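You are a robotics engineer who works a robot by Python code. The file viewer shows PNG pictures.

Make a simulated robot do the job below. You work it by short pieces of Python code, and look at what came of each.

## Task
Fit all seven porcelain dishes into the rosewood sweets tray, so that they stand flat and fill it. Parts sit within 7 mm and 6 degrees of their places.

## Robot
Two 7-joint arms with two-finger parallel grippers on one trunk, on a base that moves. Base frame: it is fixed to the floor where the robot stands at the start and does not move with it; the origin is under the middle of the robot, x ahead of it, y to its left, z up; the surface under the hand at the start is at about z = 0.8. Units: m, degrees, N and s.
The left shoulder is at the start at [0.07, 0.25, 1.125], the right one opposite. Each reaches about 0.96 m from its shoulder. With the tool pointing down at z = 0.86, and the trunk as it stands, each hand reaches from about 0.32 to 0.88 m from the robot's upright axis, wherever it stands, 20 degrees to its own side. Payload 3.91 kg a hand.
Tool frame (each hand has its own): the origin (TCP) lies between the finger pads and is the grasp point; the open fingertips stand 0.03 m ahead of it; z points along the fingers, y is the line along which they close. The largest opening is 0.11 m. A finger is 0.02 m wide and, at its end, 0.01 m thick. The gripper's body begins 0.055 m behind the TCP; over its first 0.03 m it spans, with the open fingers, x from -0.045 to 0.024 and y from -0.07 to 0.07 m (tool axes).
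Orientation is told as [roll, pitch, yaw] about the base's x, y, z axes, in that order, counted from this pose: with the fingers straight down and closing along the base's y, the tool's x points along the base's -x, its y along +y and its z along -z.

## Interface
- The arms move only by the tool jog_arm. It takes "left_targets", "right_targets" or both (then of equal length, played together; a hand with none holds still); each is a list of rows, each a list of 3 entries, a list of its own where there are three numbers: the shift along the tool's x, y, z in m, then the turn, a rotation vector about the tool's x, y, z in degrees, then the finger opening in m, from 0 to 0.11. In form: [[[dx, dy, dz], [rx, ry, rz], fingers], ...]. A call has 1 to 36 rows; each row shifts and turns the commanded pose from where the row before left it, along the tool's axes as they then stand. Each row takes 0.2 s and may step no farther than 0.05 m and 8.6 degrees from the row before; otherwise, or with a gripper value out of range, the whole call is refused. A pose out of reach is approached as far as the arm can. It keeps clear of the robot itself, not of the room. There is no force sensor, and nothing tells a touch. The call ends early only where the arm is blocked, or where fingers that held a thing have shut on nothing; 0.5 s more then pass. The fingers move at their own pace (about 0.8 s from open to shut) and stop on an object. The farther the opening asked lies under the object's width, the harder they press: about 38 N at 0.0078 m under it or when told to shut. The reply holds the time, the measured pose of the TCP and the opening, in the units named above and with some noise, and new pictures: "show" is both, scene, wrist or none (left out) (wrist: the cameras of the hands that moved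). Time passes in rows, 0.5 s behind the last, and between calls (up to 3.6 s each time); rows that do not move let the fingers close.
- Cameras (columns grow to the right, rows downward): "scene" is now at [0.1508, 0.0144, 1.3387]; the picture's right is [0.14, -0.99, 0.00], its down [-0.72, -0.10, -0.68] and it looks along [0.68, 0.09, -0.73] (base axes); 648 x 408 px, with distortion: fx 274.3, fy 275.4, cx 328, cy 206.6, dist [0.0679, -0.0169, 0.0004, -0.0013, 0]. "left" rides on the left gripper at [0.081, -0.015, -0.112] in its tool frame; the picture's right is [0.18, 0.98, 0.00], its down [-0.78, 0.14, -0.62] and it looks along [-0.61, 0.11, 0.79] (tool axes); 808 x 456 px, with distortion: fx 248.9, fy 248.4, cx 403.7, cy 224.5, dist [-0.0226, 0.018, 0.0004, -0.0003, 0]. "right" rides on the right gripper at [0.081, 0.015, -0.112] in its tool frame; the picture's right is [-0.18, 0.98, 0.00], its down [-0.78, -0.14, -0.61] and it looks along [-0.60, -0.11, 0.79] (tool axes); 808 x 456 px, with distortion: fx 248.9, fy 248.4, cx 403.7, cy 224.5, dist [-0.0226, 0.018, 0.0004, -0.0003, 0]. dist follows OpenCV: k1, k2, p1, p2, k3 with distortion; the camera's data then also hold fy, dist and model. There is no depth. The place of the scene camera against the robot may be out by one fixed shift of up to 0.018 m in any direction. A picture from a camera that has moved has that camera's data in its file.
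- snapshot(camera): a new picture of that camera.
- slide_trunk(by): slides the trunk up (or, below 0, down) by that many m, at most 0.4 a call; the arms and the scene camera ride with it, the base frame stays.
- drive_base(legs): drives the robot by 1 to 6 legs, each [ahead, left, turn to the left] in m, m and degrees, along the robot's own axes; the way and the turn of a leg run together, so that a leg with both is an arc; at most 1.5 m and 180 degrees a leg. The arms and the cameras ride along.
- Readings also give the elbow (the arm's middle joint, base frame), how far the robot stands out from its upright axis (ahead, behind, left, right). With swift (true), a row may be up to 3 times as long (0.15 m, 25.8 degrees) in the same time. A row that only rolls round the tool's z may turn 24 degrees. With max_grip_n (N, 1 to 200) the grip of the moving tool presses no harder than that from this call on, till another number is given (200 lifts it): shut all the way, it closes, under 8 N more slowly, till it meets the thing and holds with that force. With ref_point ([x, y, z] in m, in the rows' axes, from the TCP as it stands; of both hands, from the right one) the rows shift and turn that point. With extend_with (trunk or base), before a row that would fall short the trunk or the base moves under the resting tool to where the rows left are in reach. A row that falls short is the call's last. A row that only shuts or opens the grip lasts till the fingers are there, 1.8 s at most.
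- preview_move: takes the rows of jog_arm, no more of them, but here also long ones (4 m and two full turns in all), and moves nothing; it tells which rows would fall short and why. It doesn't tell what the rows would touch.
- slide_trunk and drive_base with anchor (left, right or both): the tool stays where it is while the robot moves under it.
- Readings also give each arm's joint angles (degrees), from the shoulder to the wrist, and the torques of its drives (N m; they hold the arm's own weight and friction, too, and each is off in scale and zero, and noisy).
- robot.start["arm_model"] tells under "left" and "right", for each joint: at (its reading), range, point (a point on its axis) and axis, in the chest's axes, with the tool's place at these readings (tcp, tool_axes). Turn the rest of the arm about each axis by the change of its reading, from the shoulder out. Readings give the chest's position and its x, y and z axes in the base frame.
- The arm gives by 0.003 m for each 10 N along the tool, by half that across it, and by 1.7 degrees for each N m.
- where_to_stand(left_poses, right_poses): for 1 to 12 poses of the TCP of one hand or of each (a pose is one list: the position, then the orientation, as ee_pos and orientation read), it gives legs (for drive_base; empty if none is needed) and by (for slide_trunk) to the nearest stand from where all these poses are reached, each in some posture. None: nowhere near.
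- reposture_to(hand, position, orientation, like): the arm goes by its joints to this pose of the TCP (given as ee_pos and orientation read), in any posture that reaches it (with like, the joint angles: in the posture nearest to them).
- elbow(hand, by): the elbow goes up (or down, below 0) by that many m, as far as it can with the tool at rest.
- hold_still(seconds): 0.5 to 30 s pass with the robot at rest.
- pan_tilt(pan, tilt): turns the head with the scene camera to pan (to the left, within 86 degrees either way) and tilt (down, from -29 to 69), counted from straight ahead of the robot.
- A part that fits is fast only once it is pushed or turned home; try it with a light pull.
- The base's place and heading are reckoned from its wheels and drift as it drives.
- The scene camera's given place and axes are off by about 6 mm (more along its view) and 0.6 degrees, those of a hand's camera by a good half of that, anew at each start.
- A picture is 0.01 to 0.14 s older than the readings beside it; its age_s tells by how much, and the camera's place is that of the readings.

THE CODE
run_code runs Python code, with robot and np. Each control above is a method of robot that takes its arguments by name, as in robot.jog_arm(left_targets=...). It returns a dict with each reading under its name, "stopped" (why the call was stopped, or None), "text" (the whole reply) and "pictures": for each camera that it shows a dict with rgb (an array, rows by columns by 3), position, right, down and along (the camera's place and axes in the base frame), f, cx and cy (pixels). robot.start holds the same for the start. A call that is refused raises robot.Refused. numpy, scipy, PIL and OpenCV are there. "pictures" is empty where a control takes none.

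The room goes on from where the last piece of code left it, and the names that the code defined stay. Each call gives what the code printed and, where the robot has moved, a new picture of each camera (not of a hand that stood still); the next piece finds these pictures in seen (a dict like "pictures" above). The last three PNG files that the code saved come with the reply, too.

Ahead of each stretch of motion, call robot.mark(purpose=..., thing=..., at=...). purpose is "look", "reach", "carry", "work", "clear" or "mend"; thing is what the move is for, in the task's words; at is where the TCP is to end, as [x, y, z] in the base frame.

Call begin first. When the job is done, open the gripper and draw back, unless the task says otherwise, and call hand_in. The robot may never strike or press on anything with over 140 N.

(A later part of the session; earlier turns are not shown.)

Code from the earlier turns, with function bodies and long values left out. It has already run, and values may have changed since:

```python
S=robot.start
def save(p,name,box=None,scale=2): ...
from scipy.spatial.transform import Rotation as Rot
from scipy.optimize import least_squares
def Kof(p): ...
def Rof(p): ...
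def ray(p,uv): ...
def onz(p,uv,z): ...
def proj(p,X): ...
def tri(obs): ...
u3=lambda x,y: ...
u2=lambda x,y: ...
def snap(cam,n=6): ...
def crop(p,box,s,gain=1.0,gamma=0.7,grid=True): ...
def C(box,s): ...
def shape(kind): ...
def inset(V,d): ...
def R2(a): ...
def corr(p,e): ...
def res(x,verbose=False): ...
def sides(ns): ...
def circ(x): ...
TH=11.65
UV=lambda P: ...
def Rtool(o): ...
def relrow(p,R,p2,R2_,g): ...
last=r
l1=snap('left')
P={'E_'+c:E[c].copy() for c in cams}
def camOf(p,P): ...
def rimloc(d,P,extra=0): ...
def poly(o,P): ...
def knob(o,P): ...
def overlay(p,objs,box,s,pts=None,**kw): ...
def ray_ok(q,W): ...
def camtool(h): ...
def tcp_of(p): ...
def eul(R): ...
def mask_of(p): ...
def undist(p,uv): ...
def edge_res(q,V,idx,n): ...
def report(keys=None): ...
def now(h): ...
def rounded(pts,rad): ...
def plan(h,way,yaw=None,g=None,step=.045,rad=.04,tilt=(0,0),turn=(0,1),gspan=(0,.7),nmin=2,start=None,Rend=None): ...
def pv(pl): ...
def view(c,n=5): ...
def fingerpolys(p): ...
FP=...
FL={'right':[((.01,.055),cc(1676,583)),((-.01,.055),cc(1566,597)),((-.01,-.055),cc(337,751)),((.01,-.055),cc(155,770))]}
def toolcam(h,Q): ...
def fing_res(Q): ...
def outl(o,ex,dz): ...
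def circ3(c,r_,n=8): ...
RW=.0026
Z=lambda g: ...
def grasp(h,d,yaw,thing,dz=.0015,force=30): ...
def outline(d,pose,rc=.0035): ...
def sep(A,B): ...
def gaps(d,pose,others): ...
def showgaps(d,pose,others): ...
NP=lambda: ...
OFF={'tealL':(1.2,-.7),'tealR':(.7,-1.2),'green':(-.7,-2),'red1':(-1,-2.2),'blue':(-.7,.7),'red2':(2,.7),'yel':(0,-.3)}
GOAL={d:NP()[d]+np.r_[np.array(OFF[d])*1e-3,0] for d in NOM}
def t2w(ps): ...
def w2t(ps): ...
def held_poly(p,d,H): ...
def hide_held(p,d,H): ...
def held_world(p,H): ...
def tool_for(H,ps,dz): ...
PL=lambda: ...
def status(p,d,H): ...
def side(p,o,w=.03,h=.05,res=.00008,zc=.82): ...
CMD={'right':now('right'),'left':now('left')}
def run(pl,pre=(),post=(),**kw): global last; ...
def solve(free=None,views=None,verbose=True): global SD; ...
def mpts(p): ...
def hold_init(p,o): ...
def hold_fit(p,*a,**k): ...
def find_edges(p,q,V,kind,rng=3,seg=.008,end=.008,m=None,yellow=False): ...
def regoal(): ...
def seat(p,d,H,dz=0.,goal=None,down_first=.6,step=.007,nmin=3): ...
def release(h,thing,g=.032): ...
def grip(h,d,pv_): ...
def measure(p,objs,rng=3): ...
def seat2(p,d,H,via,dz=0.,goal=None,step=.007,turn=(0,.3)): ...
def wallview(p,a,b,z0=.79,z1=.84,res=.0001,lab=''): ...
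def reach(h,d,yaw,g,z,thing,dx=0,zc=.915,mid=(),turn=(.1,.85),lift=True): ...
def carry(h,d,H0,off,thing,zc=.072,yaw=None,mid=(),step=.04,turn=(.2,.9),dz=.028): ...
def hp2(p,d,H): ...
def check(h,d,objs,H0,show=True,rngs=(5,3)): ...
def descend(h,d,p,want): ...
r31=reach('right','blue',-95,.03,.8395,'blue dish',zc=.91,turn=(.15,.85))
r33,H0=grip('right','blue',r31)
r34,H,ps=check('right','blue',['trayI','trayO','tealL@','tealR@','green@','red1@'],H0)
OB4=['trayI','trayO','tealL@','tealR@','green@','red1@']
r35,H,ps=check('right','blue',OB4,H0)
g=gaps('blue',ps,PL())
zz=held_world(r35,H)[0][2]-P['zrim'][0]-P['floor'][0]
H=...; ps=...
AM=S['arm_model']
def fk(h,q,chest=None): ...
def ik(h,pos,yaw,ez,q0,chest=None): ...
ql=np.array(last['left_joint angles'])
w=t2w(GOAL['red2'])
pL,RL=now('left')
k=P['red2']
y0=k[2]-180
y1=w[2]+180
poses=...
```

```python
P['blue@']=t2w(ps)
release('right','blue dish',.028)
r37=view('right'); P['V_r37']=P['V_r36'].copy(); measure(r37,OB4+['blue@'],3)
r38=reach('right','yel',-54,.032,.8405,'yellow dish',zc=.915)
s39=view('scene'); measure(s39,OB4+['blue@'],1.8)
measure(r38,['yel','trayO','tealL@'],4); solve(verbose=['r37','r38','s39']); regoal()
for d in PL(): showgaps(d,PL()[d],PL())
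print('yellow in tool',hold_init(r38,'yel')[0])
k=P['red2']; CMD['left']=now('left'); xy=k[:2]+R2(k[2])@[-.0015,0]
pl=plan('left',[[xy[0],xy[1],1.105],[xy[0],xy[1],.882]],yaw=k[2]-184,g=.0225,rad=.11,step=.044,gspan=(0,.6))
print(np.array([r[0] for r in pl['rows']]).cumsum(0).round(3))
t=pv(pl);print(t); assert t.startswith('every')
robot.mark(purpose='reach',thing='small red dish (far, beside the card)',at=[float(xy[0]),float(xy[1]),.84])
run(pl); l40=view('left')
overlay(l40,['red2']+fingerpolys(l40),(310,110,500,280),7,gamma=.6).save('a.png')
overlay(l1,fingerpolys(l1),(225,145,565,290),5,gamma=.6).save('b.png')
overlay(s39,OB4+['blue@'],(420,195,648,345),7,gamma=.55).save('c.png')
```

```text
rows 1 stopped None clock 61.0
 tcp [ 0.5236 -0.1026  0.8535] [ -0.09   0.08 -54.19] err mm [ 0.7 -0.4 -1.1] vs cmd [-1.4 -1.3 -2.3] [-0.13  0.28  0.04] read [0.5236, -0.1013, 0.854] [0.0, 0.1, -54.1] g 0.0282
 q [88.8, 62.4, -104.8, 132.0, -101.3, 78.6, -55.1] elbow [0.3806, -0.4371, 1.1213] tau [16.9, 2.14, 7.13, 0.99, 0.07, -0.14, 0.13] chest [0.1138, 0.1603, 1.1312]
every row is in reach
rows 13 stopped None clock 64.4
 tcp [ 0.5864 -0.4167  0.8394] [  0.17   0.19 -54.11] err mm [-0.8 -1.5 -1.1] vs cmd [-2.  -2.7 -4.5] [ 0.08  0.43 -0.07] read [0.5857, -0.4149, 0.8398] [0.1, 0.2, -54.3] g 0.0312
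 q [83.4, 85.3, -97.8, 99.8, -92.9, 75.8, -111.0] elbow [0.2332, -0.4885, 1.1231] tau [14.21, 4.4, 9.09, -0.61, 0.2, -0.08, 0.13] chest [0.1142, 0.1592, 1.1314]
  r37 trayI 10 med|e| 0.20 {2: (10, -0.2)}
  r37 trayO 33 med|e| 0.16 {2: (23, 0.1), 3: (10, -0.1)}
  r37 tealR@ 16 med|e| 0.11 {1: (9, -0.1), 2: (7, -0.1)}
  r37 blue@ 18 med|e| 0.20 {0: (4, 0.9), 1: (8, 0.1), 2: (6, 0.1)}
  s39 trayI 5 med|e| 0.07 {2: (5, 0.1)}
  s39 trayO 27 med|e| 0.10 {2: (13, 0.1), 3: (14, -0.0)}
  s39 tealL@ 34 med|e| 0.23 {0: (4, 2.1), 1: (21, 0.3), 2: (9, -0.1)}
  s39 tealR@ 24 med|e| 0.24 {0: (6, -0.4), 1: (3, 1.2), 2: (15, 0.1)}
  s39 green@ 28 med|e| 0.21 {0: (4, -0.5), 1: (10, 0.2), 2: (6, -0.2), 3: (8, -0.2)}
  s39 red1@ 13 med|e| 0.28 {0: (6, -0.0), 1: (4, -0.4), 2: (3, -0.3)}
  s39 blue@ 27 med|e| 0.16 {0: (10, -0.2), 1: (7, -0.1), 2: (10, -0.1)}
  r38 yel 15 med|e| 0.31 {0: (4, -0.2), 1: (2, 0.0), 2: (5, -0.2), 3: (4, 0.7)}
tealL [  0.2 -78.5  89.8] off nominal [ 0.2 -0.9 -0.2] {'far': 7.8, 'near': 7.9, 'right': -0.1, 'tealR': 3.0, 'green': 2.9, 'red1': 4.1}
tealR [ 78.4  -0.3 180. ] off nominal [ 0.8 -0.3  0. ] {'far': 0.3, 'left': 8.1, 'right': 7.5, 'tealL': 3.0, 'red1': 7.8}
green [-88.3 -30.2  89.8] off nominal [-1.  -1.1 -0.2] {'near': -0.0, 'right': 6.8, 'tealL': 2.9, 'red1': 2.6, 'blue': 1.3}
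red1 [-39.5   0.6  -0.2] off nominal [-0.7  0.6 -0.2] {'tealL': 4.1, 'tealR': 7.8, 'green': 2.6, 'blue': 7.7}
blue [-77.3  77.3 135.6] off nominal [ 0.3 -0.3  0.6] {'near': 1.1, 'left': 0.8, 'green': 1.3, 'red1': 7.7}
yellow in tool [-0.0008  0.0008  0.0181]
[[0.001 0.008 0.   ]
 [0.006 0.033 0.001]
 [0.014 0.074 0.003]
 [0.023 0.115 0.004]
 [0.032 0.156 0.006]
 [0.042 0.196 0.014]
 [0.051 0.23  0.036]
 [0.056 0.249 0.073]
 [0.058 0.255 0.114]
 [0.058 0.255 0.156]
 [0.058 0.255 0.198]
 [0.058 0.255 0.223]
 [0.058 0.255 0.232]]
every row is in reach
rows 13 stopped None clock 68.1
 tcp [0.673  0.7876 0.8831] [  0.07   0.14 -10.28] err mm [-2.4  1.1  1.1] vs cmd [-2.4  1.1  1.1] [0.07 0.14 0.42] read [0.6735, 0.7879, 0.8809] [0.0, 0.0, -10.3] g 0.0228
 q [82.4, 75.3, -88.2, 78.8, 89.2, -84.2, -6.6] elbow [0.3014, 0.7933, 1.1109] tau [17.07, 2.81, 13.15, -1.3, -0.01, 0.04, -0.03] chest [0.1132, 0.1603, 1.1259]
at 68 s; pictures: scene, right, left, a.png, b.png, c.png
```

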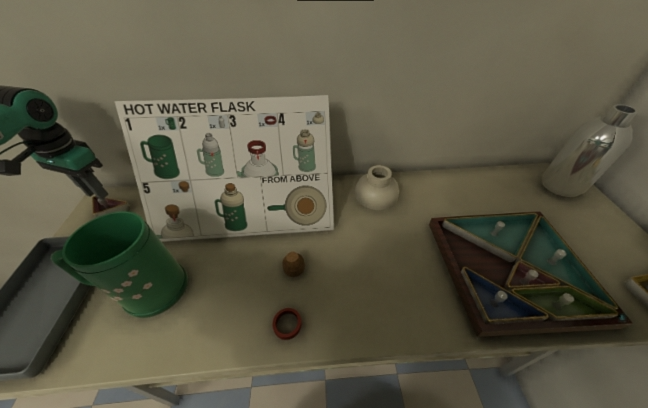

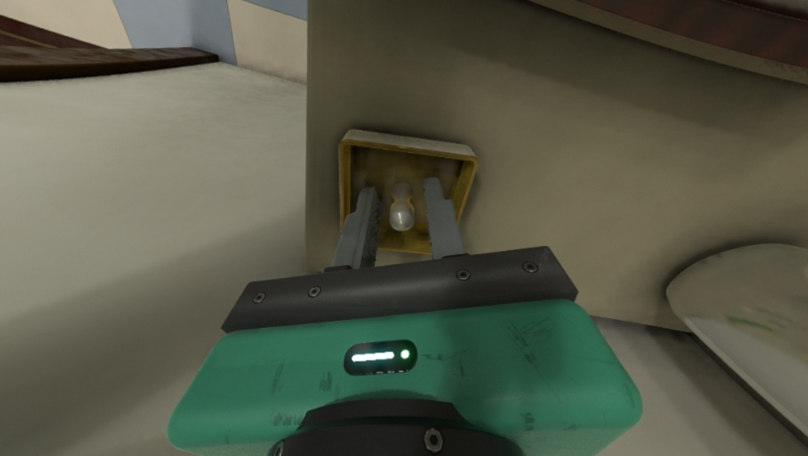

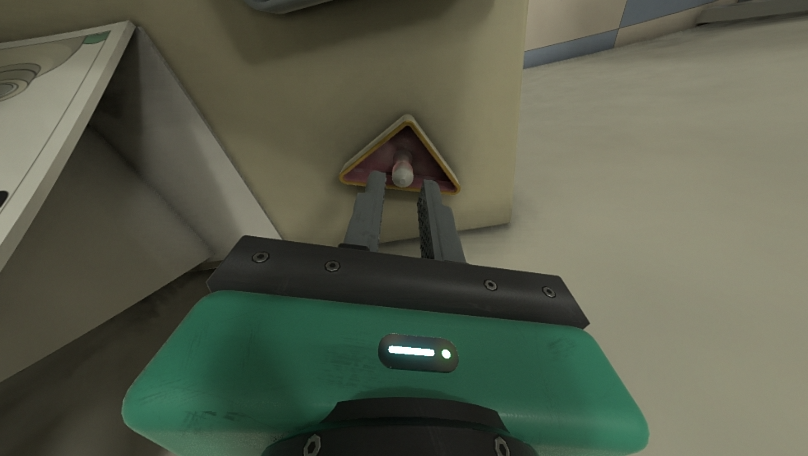

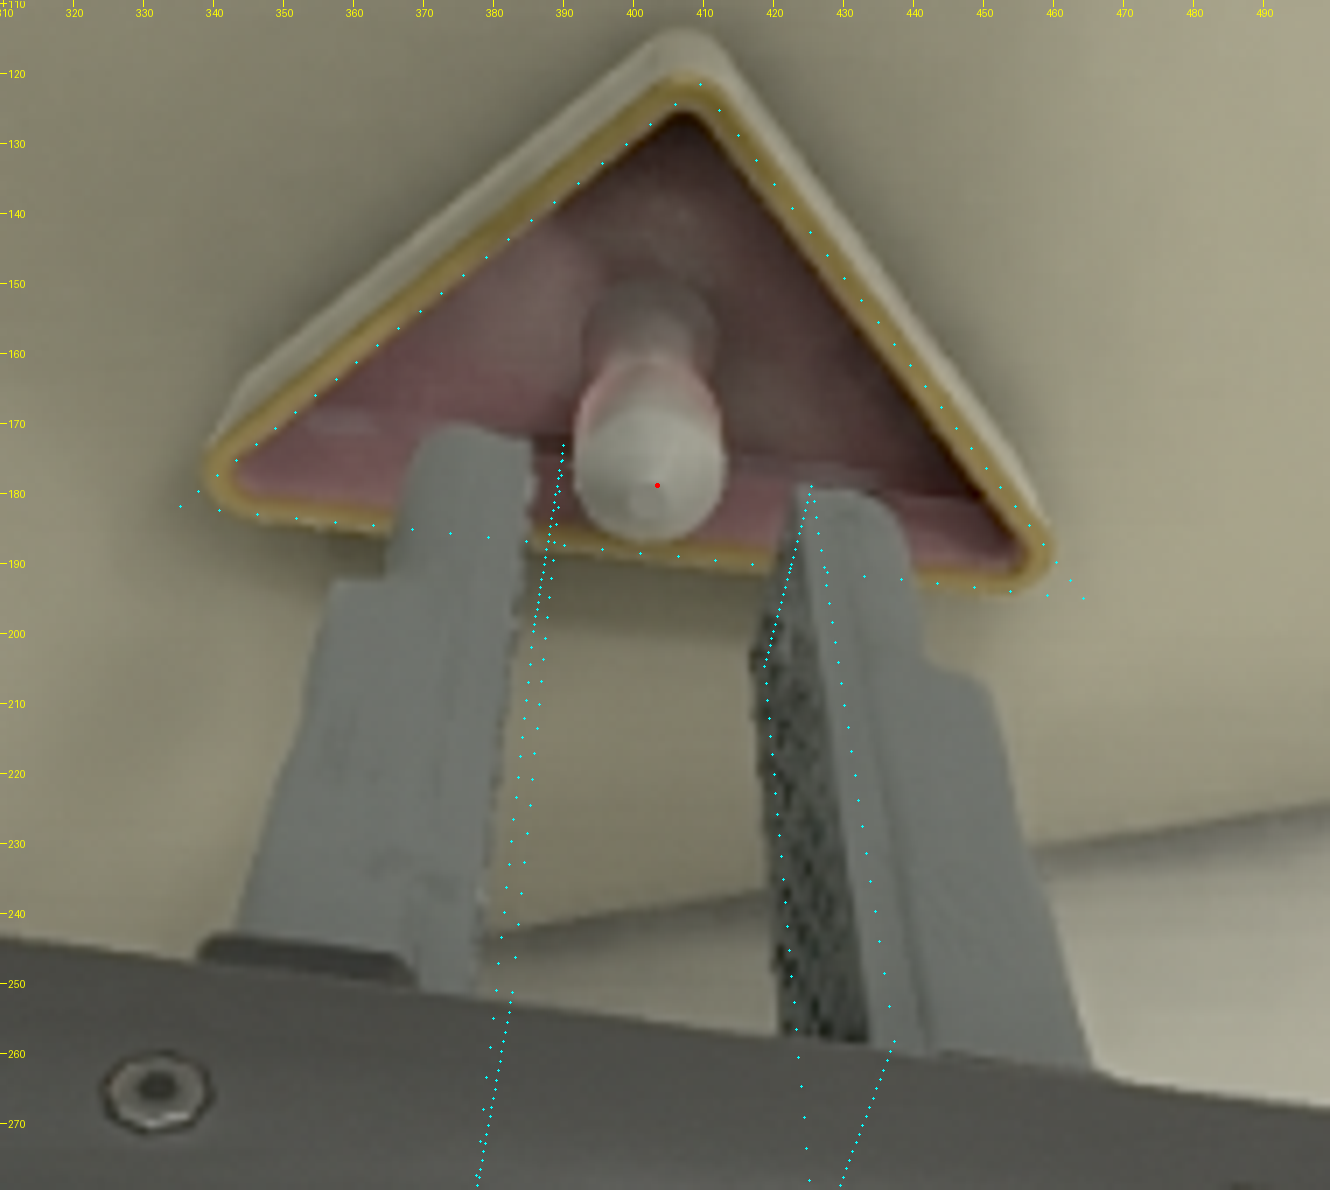

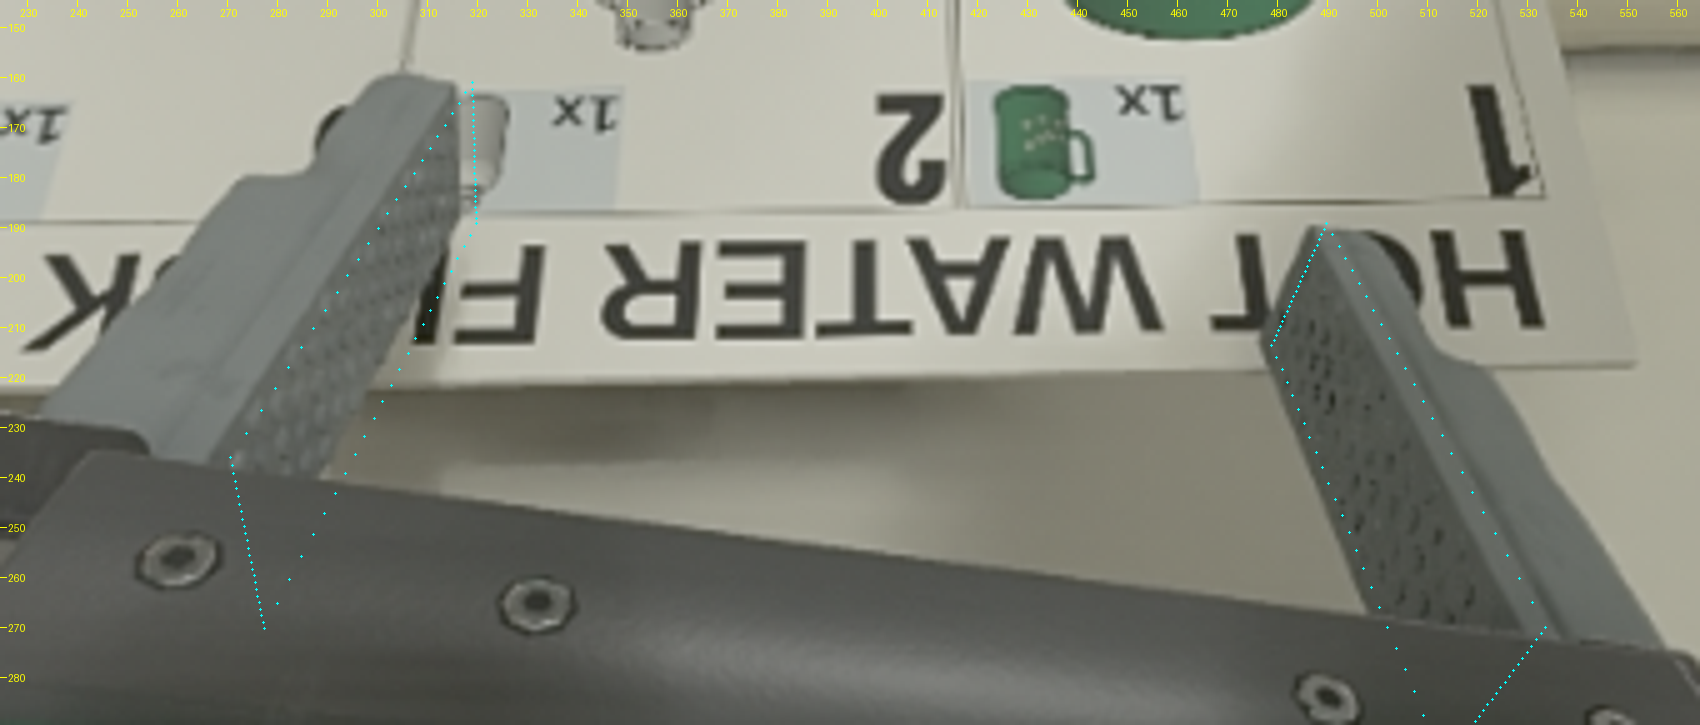

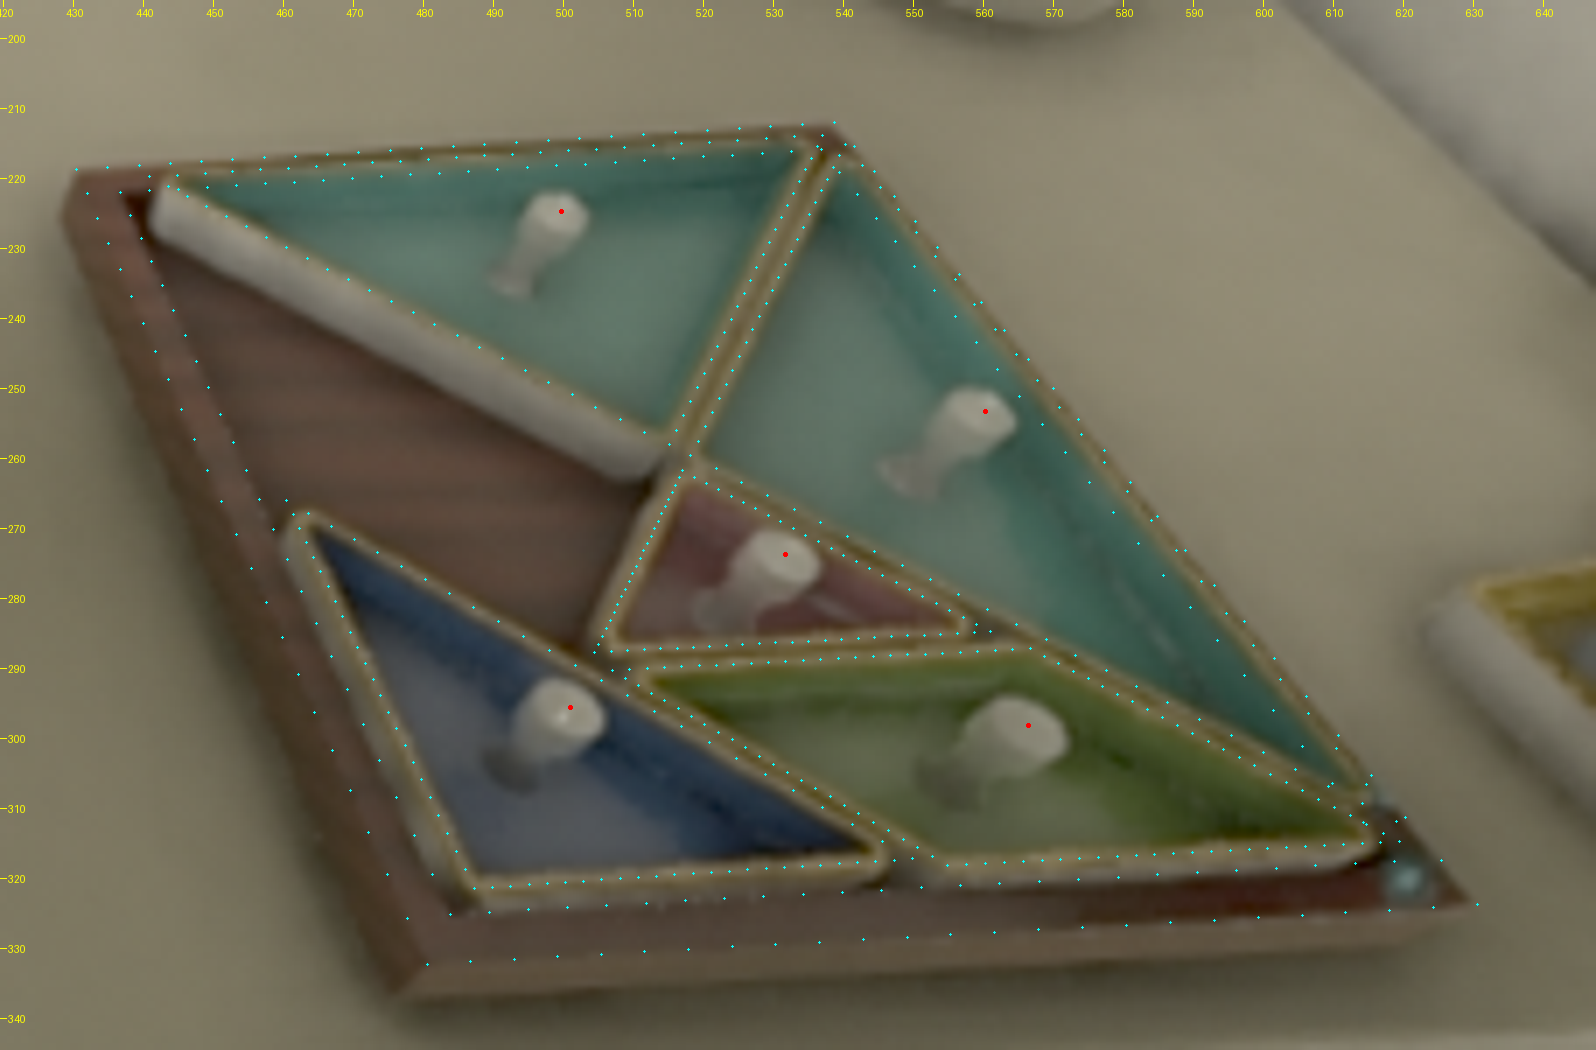

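```python
cb2=C((225,145),5); ca2=C((310,110),7)
FP['left']=[((.01,-.055),cb2(457,85)),((-.01,-.055),cb2(461,215)),((.01,.055),cb2(1312,225)),((-.01,.055),cb2(1259,346)),((.01,-.0118),ca2(532,440)),((.01,.0118),ca2(797,484)),((-.01,.0118),ca2(749,660))]
FL['left']=[((-.01,-.055),cb2(318,480)),((.01,-.055),cb2(210,465)),((-.01,.055),cb2(1368,615)),((.01,.055),cb2(1527,634))]
measure(l40,['red2'],4); solve(verbose=['l40','l1','l0']); regoal()
print(fing_res(P).round(1)); report(['E_left','E_right','red2','V_l40','zrim','dishS'])
Hh=hold_init(l40,'red2'); print(Hh)
def clear_small(c,ang,g):
    V=inset(rimloc('red2',P),RW/2); F=np.array([[x,s*(g/2+.0105)] for x in(-.0097,.0097) for s in(1,-1)])
    Fd=(F-c[:2])@Hh[1][:2,:2]; e=np.roll(V,-1,0)-V; n=np.c_[-e[:,1],e[:,0]]/np.linalg.norm(e,axis=1)[:,None]
    return (((Fd[:,None]-V[None])*n).sum(2).min(0)*1e3).round(1)
for dx in(0,.001,.002,.003): print(dx,clear_small(np.array([dx,0]),0,.0235))
q=camOf(l40,P); print('card BL',UV(onz(q,[131,21],.798)))
```

```text
l0 trayI 16 med|e| 0.27 {1: (10, 0.4), 2: (6, -0.2)}
  l0 trayO 19 med|e| 0.14 {1: (12, -0.0), 2: (7, 0.1)}
  l0 blue 35 med|e| 0.12 {0: (10, 0.2), 1: (15, -0.1), 2: (10, -0.2)}
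  l0 tealL 28 med|e| 0.09 {1: (13, -0.0), 2: (15, 0.0)}
  l0 tealR 45 med|e| 0.11 {0: (14, -0.1), 1: (21, -0.1), 2: (10, -0.1)}
  l0 red2 18 med|e| 0.15 {0: (6, -0.1), 1: (9, -0.1), 2: (3, -0.5)}
  l1 red2 20 med|e| 0.19 {0: (6, -0.1), 1: (9, -0.2), 2: (5, -0.4)}
  l40 red2 18 med|e| 0.15 {0: (8, 0.1), 1: (3, 0.1), 2: (7, 0.0)}
[-0.5  1.1  0.9 -0.4 -0.2 -0.5 -0.8  1.2  0.8 -0.2  0.7 -0.   0.4 -1.1  0.3 -1.   0.1  0.2 -0.9  0.7  0.8  0.2 -0.5  0.4  1.2 -0.1 -0.   0.1 -0.8  0.5  0.3
  0.1  0.2  0.5  0.1  0.7 -1.3 -0.  -0.2]
E_left [ 0.6  0.3 -0.9] [-0.08  0.16 -0.03] sd [0.4 0.7 0.8]
E_right [ 2.1 -3.1 -5.8] [ 0.01 -0.11 -0.12] sd [0.2 0.5 0.7]
red2 [  0.6732   0.7878 173.4586] sd [0.0009 0.001  0.47  ]
V_l40 [0.1 0.2 0.3] [-0.01  0.01  0.  ] sd [1.  0.8 1. ]
zrim [0.8205] sd [0.0009]
dishS [0.233  0.0025] sd [0.0008 0.0001]
(array([-0.    , -0.0001,  0.0625]), array([[ 0.9979, -0.0652,  0.0024],
       [-0.0652, -0.9979,  0.0014],
       [ 0.0023, -0.0015, -1.    ]]))
0 [0.5 4.5 1.7]
0.001 [1.2 3.5 2.4]
0.002 [1.9 2.5 3.2]
0.003 [2.5 1.5 3.9]
card BL [0.7019 0.4917]
at 68 s; pictures: none, as the robot has not moved
```

```python
l41=descend('left','red2',l40,[.0015,0,.032])
measure(l41,['red2'],4); solve(free=['V_l41'],views=['l41']); Hh=hold_init(l41,'red2'); c=Hh[0]; print(c,clear_small(c,0,.0205))
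assert abs(c[1])<.002 and abs(c[0]-.0015)<.002
t,R=now('left'); D=R@(c-[.0013,0,.0205])
run(plan('left',[t+D*[1,1,.2],t+D],Rend=R,g=.0194,gspan=(0,.01),step=.006,rad=.001,nmin=3))
l42=view('left'); P['V_l42']=P['V_l41'].copy(); measure(l42,['red2'],4); solve(free=['V_l42'],views=['l42']); Hh=hold_init(l42,'red2'); c=Hh[0]; print(c,clear_small(c,0,.0205))
overlay(l42,['red2'],(290,110,520,280),6,gamma=.6).save('a.png')
assert abs(c[2]-.0205)<.003
l43,H0=grip('left','red2',l42)
overlay(l43,['red2gl43'],(290,110,520,280),6,gamma=.6).save('b.png')
```

```text
down [ 0.0014 -0.0003 -0.0305]
rows 4 stopped None clock 69.4
 tcp [0.6763 0.7861 0.8513] [  0.03   0.12 -10.36] err mm [ 1.9 -1.2 -1.2] vs cmd [-0.5 -0.  -0.1] [0.03 0.12 0.34] read [0.6757, 0.787, 0.8509] [0.0, 0.1, -10.3] g 0.0228
 q [79.3, 74.2, -88.7, 77.5, 89.1, -80.6, -6.8] elbow [0.3045, 0.7893, 1.1023] tau [17.43, 4.32, 12.61, -2.08, -0.07, -0.22, -0.07] chest [0.1133, 0.1602, 1.1259]
  l41 red2 14 med|e| 0.19 {0: (6, 0.1), 1: (1, -0.2), 2: (7, -0.0)}
[0.0032 0.0006 0.031 ] [3.3 1.5 5.4]
rows 4 stopped None clock 70.6
 tcp [0.6736 0.7875 0.8416] [  0.14  -0.28 -10.3 ] err mm [-0.9  0.5  0.8] vs cmd [-1.5  0.4  0.7] [ 0.14 -0.28  0.4 ] read [0.6737, 0.7865, 0.8406] [0.1, -0.4, -10.3] g 0.0189
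 q [78.2, 74.5, -88.8, 77.8, 88.9, -78.9, -6.8] elbow [0.3051, 0.79, 1.102] tau [16.75, 3.67, 11.88, -1.63, 0.01, -0.07, -0.04] chest [0.1132, 0.1602, 1.1259]
  l42 red2 5 med|e| 0.15 {0: (3, 0.1), 2: (2, -0.0)}
[ 0.0007 -0.0001  0.0212] [2.2 3.9 3.2]
rows 1 stopped None clock 71.2
 tcp [0.6735 0.7873 0.8415] [  0.14  -0.21 -10.3 ] err mm [-0.1 -0.2 -0.1] vs cmd [-1.6  0.3  0.6] [ 0.14 -0.21  0.4 ] read [0.6736, 0.7864, 0.8405] [0.0, -0.3, -10.3] g 0.0137
 q [78.2, 74.5, -88.9, 77.8, 88.9, -78.9, -6.8] elbow [0.3051, 0.79, 1.102] tau [17.87, 4.08, 12.95, -1.26, 0.16, -0.09, -0.16] chest [0.1132, 0.1602, 1.1259]
  l43 red2gl43 11 med|e| 0.07 {0: (5, 0.1), 1: (1, 1.0), 2: (5, 0.0)}
in hand [ 0.0006 -0.0001  0.0211] dish moved [-0.     -0.0002 -0.1644]
at 71 s; pictures: scene, left, a.png, b.png
```

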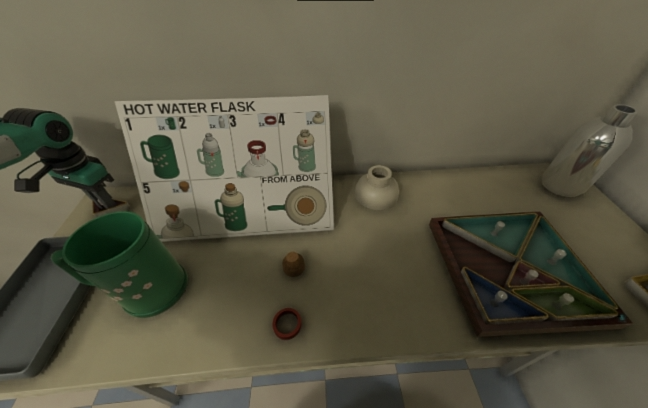

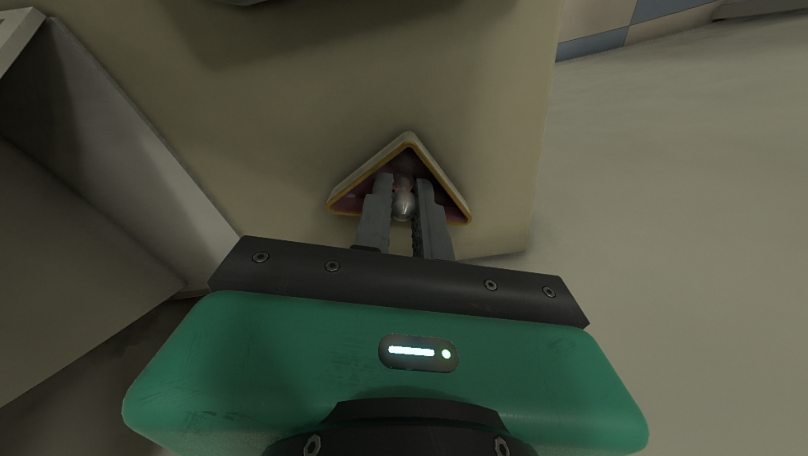

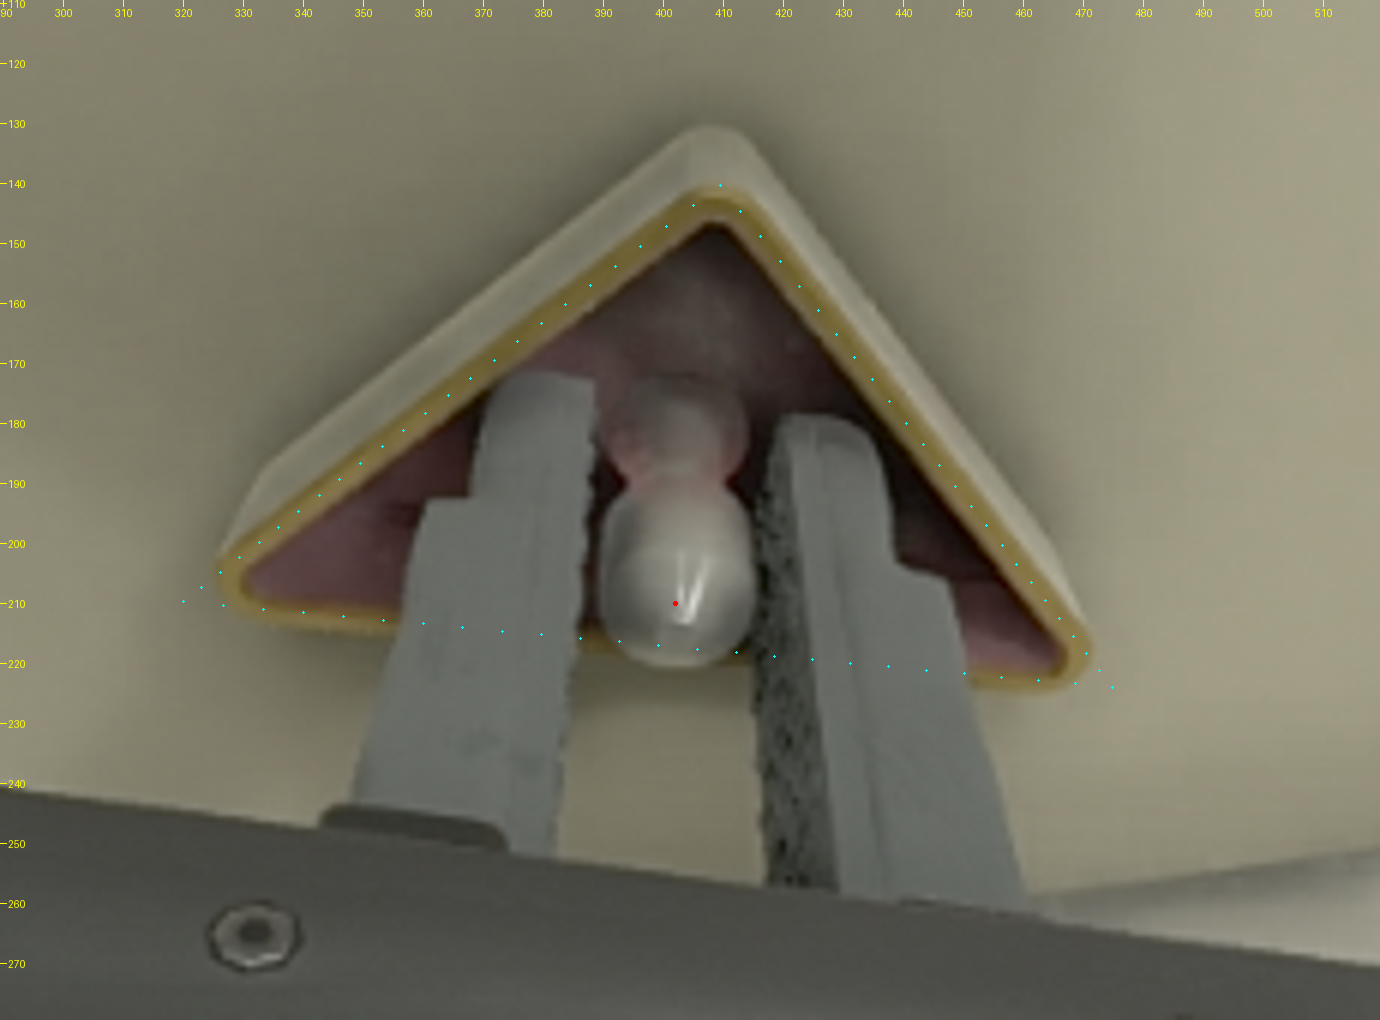

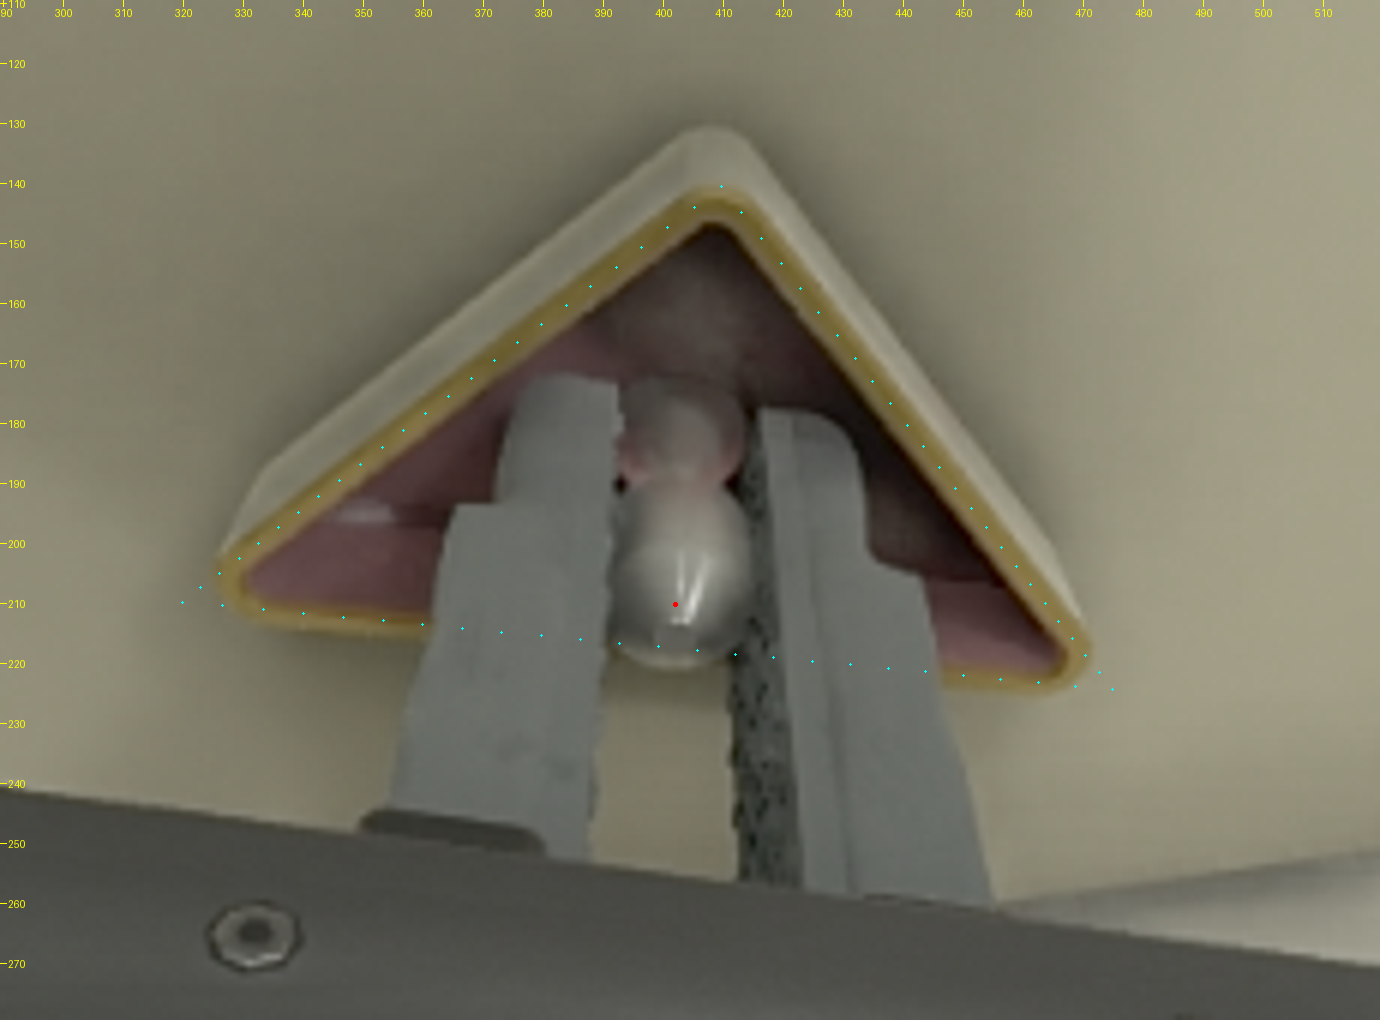

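```python
OFF['red2']=(2.7,.6); regoal()
W=lambda u,v,z:np.r_[R2(TH)@[u,v],z]
tp,Rp=tool_for(H0,GOAL['red2']+[-.008,-.003,0],.033); p0,Ra=now('left'); print(tp,eul(Rp),UV(tp),UV(p0))
p1=p0+[0,0,.003]
pl=plan('left',[np.r_[p0[:2],.90],W(.70,.62,1.05),W(.68,.33,1.05),np.r_[tp[:2]+[0,.01],.925],tp],Rend=Rp,yaw=97,rad=[.03,.07,.1,.03],turn=(.2,.93),step=.044,start=(p1,Ra))
pl['rows']=[relrow(p0,Ra,p1,Ra,0)]+pl['rows']; print(len(pl['rows']))
t=pv(pl);print(t); assert t.startswith('every')
robot.mark(purpose='carry',thing='small red dish (far) into the sweets tray',at=[float(x) for x in tool_for(H0,GOAL['red2'],0)[0]])
run(pl)
OB5=OB4+['blue@']
l44,H,ps=check('left','red2',OB5,H0,rngs=(6,4,3))
```

```text
[ 0.6491 -0.0603  0.8892] [ 0.1461 -0.2228 97.9013] [ 0.6236 -0.1901] [0.8186 0.6351]
28
every row is in reach
rows 28 stopped None clock 78.2
 tcp [ 0.6478 -0.0605  0.8907] [ 0.2  -0.3  97.56] err mm [-1.3 -0.2  1.4] vs cmd [ 2.8 -0.2  0.4] [-0.19 -0.15  0.06] read [0.6476, -0.0592, 0.8908] [0.3, -0.3, 97.8] g 0.0137
 q [108.4, -18.6, -121.4, 68.7, 122.9, -64.5, 172.4] elbow [0.5366, 0.2654, 1.2325] tau [25.18, 4.54, 9.68, -5.45, 0.09, -0.12, -0.07] chest [0.1139, 0.1574, 1.1251]
hold change [-0.07  0.1  -0.08  0.14  0.18  0.06] sd [0.21 0.19 0.38 0.98 0.88 0.35] n [6 3 8] med 0.04
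  l44 trayO 19 med|e| 0.17 {1: (10, 0.0), 2: (9, -0.3)}
  l44 tealR@ 33 med|e| 0.08 {1: (13, 0.0), 2: (20, -0.1)}
  l44 green@ 13 med|e| 0.13 {0: (6, -0.3), 3: (7, -0.0)}
  l44 red1@ 10 med|e| 0.85 {0: (7, -0.9), 1: (3, 0.1)}
  l44 blue@ 43 med|e| 0.43 {0: (11, -0.5), 1: (19, -0.5), 2: (13, 0.3)}
V_l44 [ 0.3 -1.   0.6] [ 0.05  0.11 -0.02] sd [0.4 0.4 0.3]
above seat mm 33.3 normal deg [ 0.02 -0.21] err to goal [-9.93 -3.44 -0.19]
red2 [ 51.   94.2 -90.2] off nominal [-7.2 -2.8 -0.2] {'left': 3.9, 'tealR': 6.1, 'blue': 9.0}
at 78 s; pictures: scene, left, a.png
```

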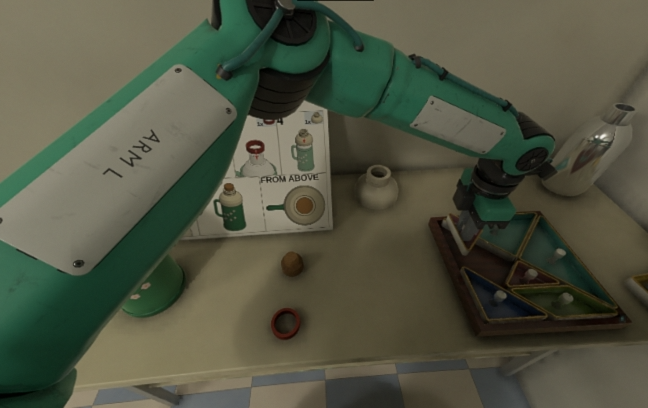

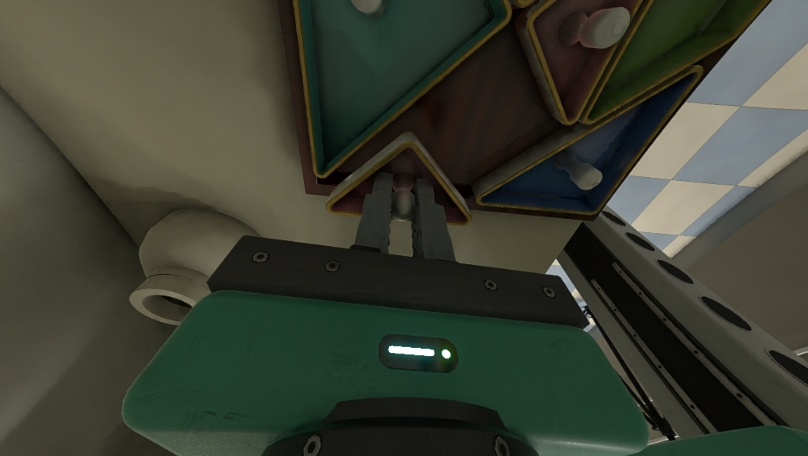

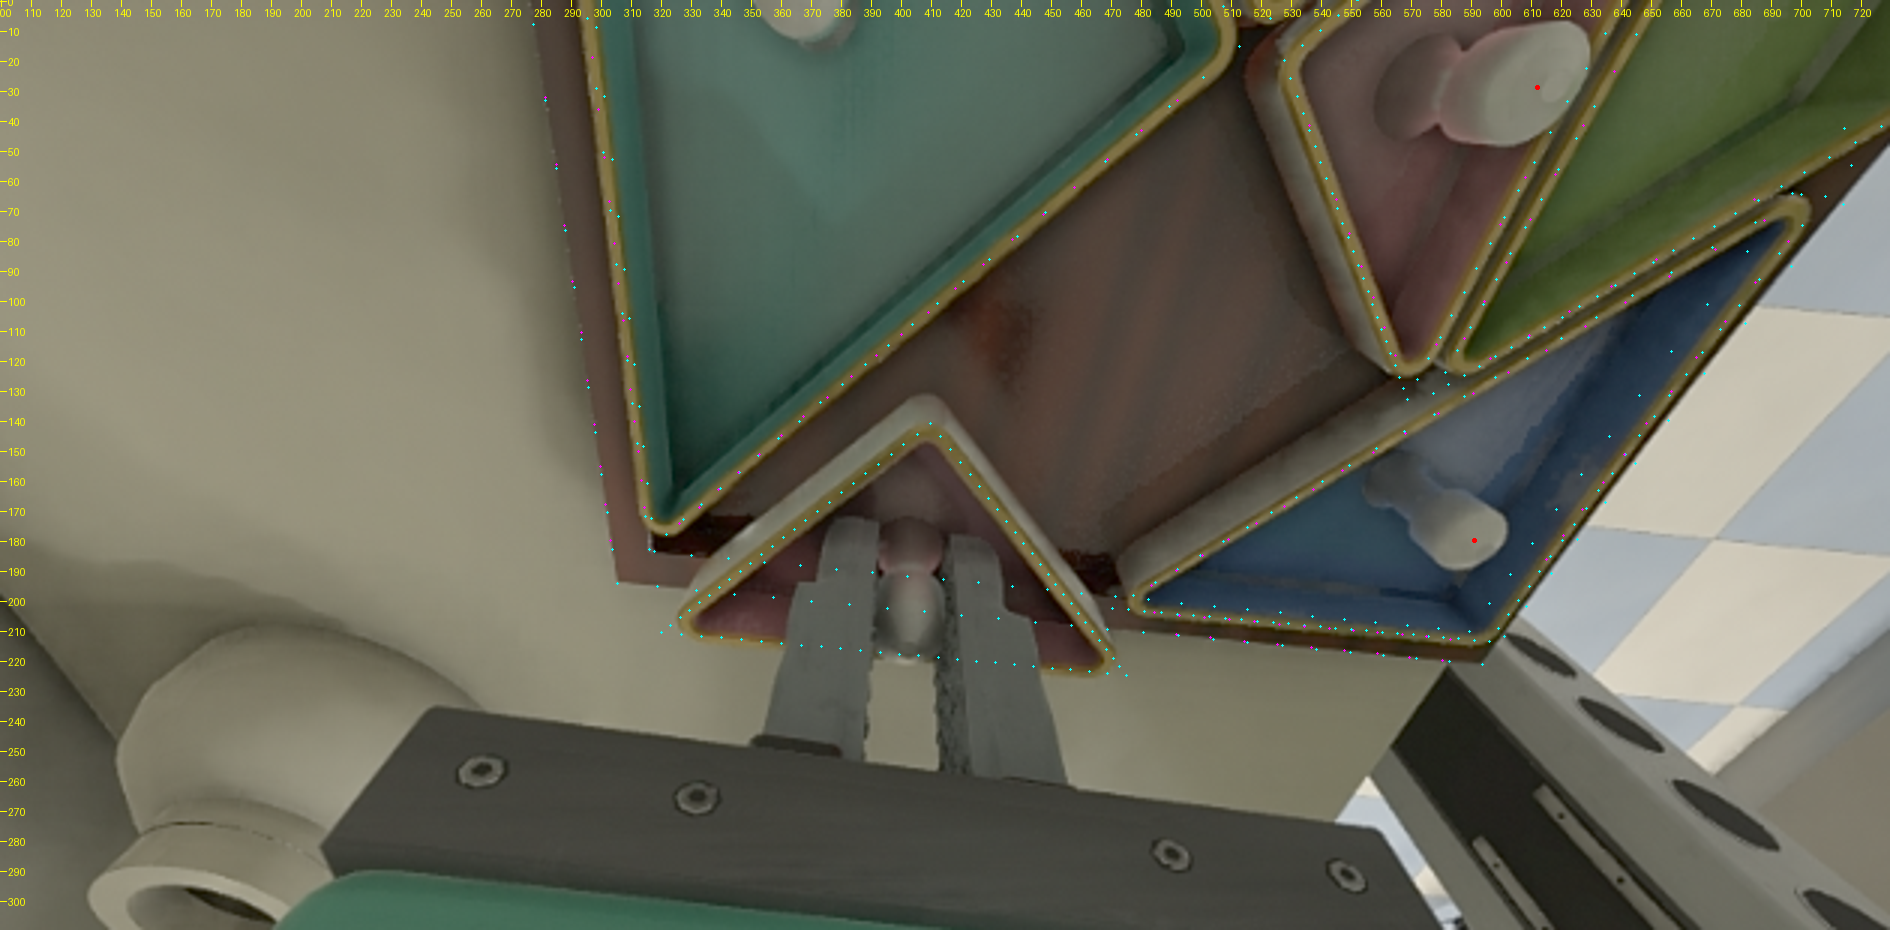

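```python
solve(verbose=['l44']); regoal()
for d in PL(): showgaps(d,PL()[d],PL())
H0=hold_init(l43,'red2gl43');H=hold_fit(l44,'red2',H0);ps=status(l44,'red2',H); showgaps('red2',GOAL['red2'],PL())
assert min(gaps('red2',ps,PL()).values())>.002
seat2(l44,'red2',H,[(-6,-2.8,22),(-4.5,-2.8,10),(0,0,2.5)],dz=-.0003,step=.008)
l45,H,ps=check('left','red2',OB5,H0)
```

```text
l44 trayO 19 med|e| 0.13 {1: (10, 0.1), 2: (9, -0.2)}
  l44 tealR@ 33 med|e| 0.08 {1: (13, 0.0), 2: (20, -0.0)}
  l44 green@ 13 med|e| 0.11 {0: (6, -0.0), 3: (7, -0.1)}
  l44 red1@ 10 med|e| 0.12 {0: (7, -0.1), 1: (3, -0.1)}
  l44 blue@ 43 med|e| 0.20 {0: (11, -0.2), 1: (19, -0.3), 2: (13, 0.0)}
tealL [  0.2 -78.5  89.8] off nominal [ 0.2 -0.9 -0.2] {'far': 7.8, 'near': 8.0, 'right': 0.0, 'tealR': 3.0, 'green': 2.9, 'red1': 4.0}
tealR [ 78.5  -0.3 180. ] off nominal [ 0.8 -0.3  0. ] {'far': 0.3, 'left': 8.2, 'right': 7.6, 'tealL': 3.0, 'red1': 8.1}
green [-88.4 -30.4  89.8] off nominal [-1.  -1.2 -0.2] {'near': 0.0, 'right': 6.7, 'tealL': 2.9, 'red1': 2.4, 'blue': 2.1}
red1 [-39.8   0.2  -0. ] off nominal [-0.9  0.2 -0. ] {'tealL': 4.0, 'tealR': 8.1, 'green': 2.4, 'blue': 8.3}
blue [-77.4  77.9 135.4] off nominal [0.3 0.2 0.4] {'near': 1.3, 'left': 0.6, 'green': 2.1, 'red1': 8.3}
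hold change [-0.06  0.09 -0.08  0.16  0.19  0.02] sd [0.21 0.19 0.38 0.97 0.89 0.35] n [6 3 8] med 0.06
above seat mm 34.0 normal deg [ 0.03 -0.26] err to goal [-9.87 -3.76 -0.22]
red2 [ 51.1  93.9 -90.2] off nominal [-7.2 -3.2 -0.2] {'left': 4.2, 'tealR': 5.8, 'blue': 9.3}
red2 [ 61.   97.7 -90. ] off nominal [2.7 0.6 0. ] {'far': 5.2, 'left': 0.6, 'tealR': 1.7}
move [  8.9   5.6 -34.3] 0.22
rows 7 stopped None clock 79.9
 tcp [ 0.6573 -0.0546  0.8559] [ 0.23 -0.41 97.99] err mm [ 0.6  0.3 -0.5] vs cmd [ 3.5  0.1 -0. ] [-0.16 -0.25  0.27] read [0.6551, -0.054, 0.8556] [0.4, -0.2, 98.1] g 0.0137
 q [104.4, -18.7, -123.1, 66.9, 120.5, -63.1, 172.2] elbow [0.544, 0.2625, 1.2077] tau [26.32, 3.59, 9.54, -4.85, 0.13, -0.14, -0.07] chest [0.114, 0.1574, 1.1247]
hold change [-0.27  0.18 -0.14  0.13  0.45  0.46] sd [0.22 0.21 0.38 0.81 0.86 0.41] n [6 2 8] med 0.19
  l45 trayO 24 med|e| 0.10 {1: (10, 0.1), 2: (14, -0.1)}
  l45 tealR@ 22 med|e| 0.08 {1: (12, 0.1), 2: (10, 0.1)}
  l45 green@ 8 med|e| 0.15 {0: (3, -0.2), 3: (5, -0.1)}
  l45 blue@ 39 med|e| 0.22 {0: (8, -0.2), 1: (18, -0.3), 2: (13, -0.1)}
V_l45 [ 0.6 -1.4  0.3] [-0.02  0.13  0.02] sd [0.3 0.3 0.3]
above seat mm -1.0 normal deg [ 0.2  -0.64] err to goal [0.12 0.13 0.66]
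red2 [ 61.1  97.8 -89.3] off nominal [2.8 0.7 0.7] {'far': 5.3, 'left': -0.0, 'tealR': 1.5}
at 80 s; pictures: scene, left, a.png
```

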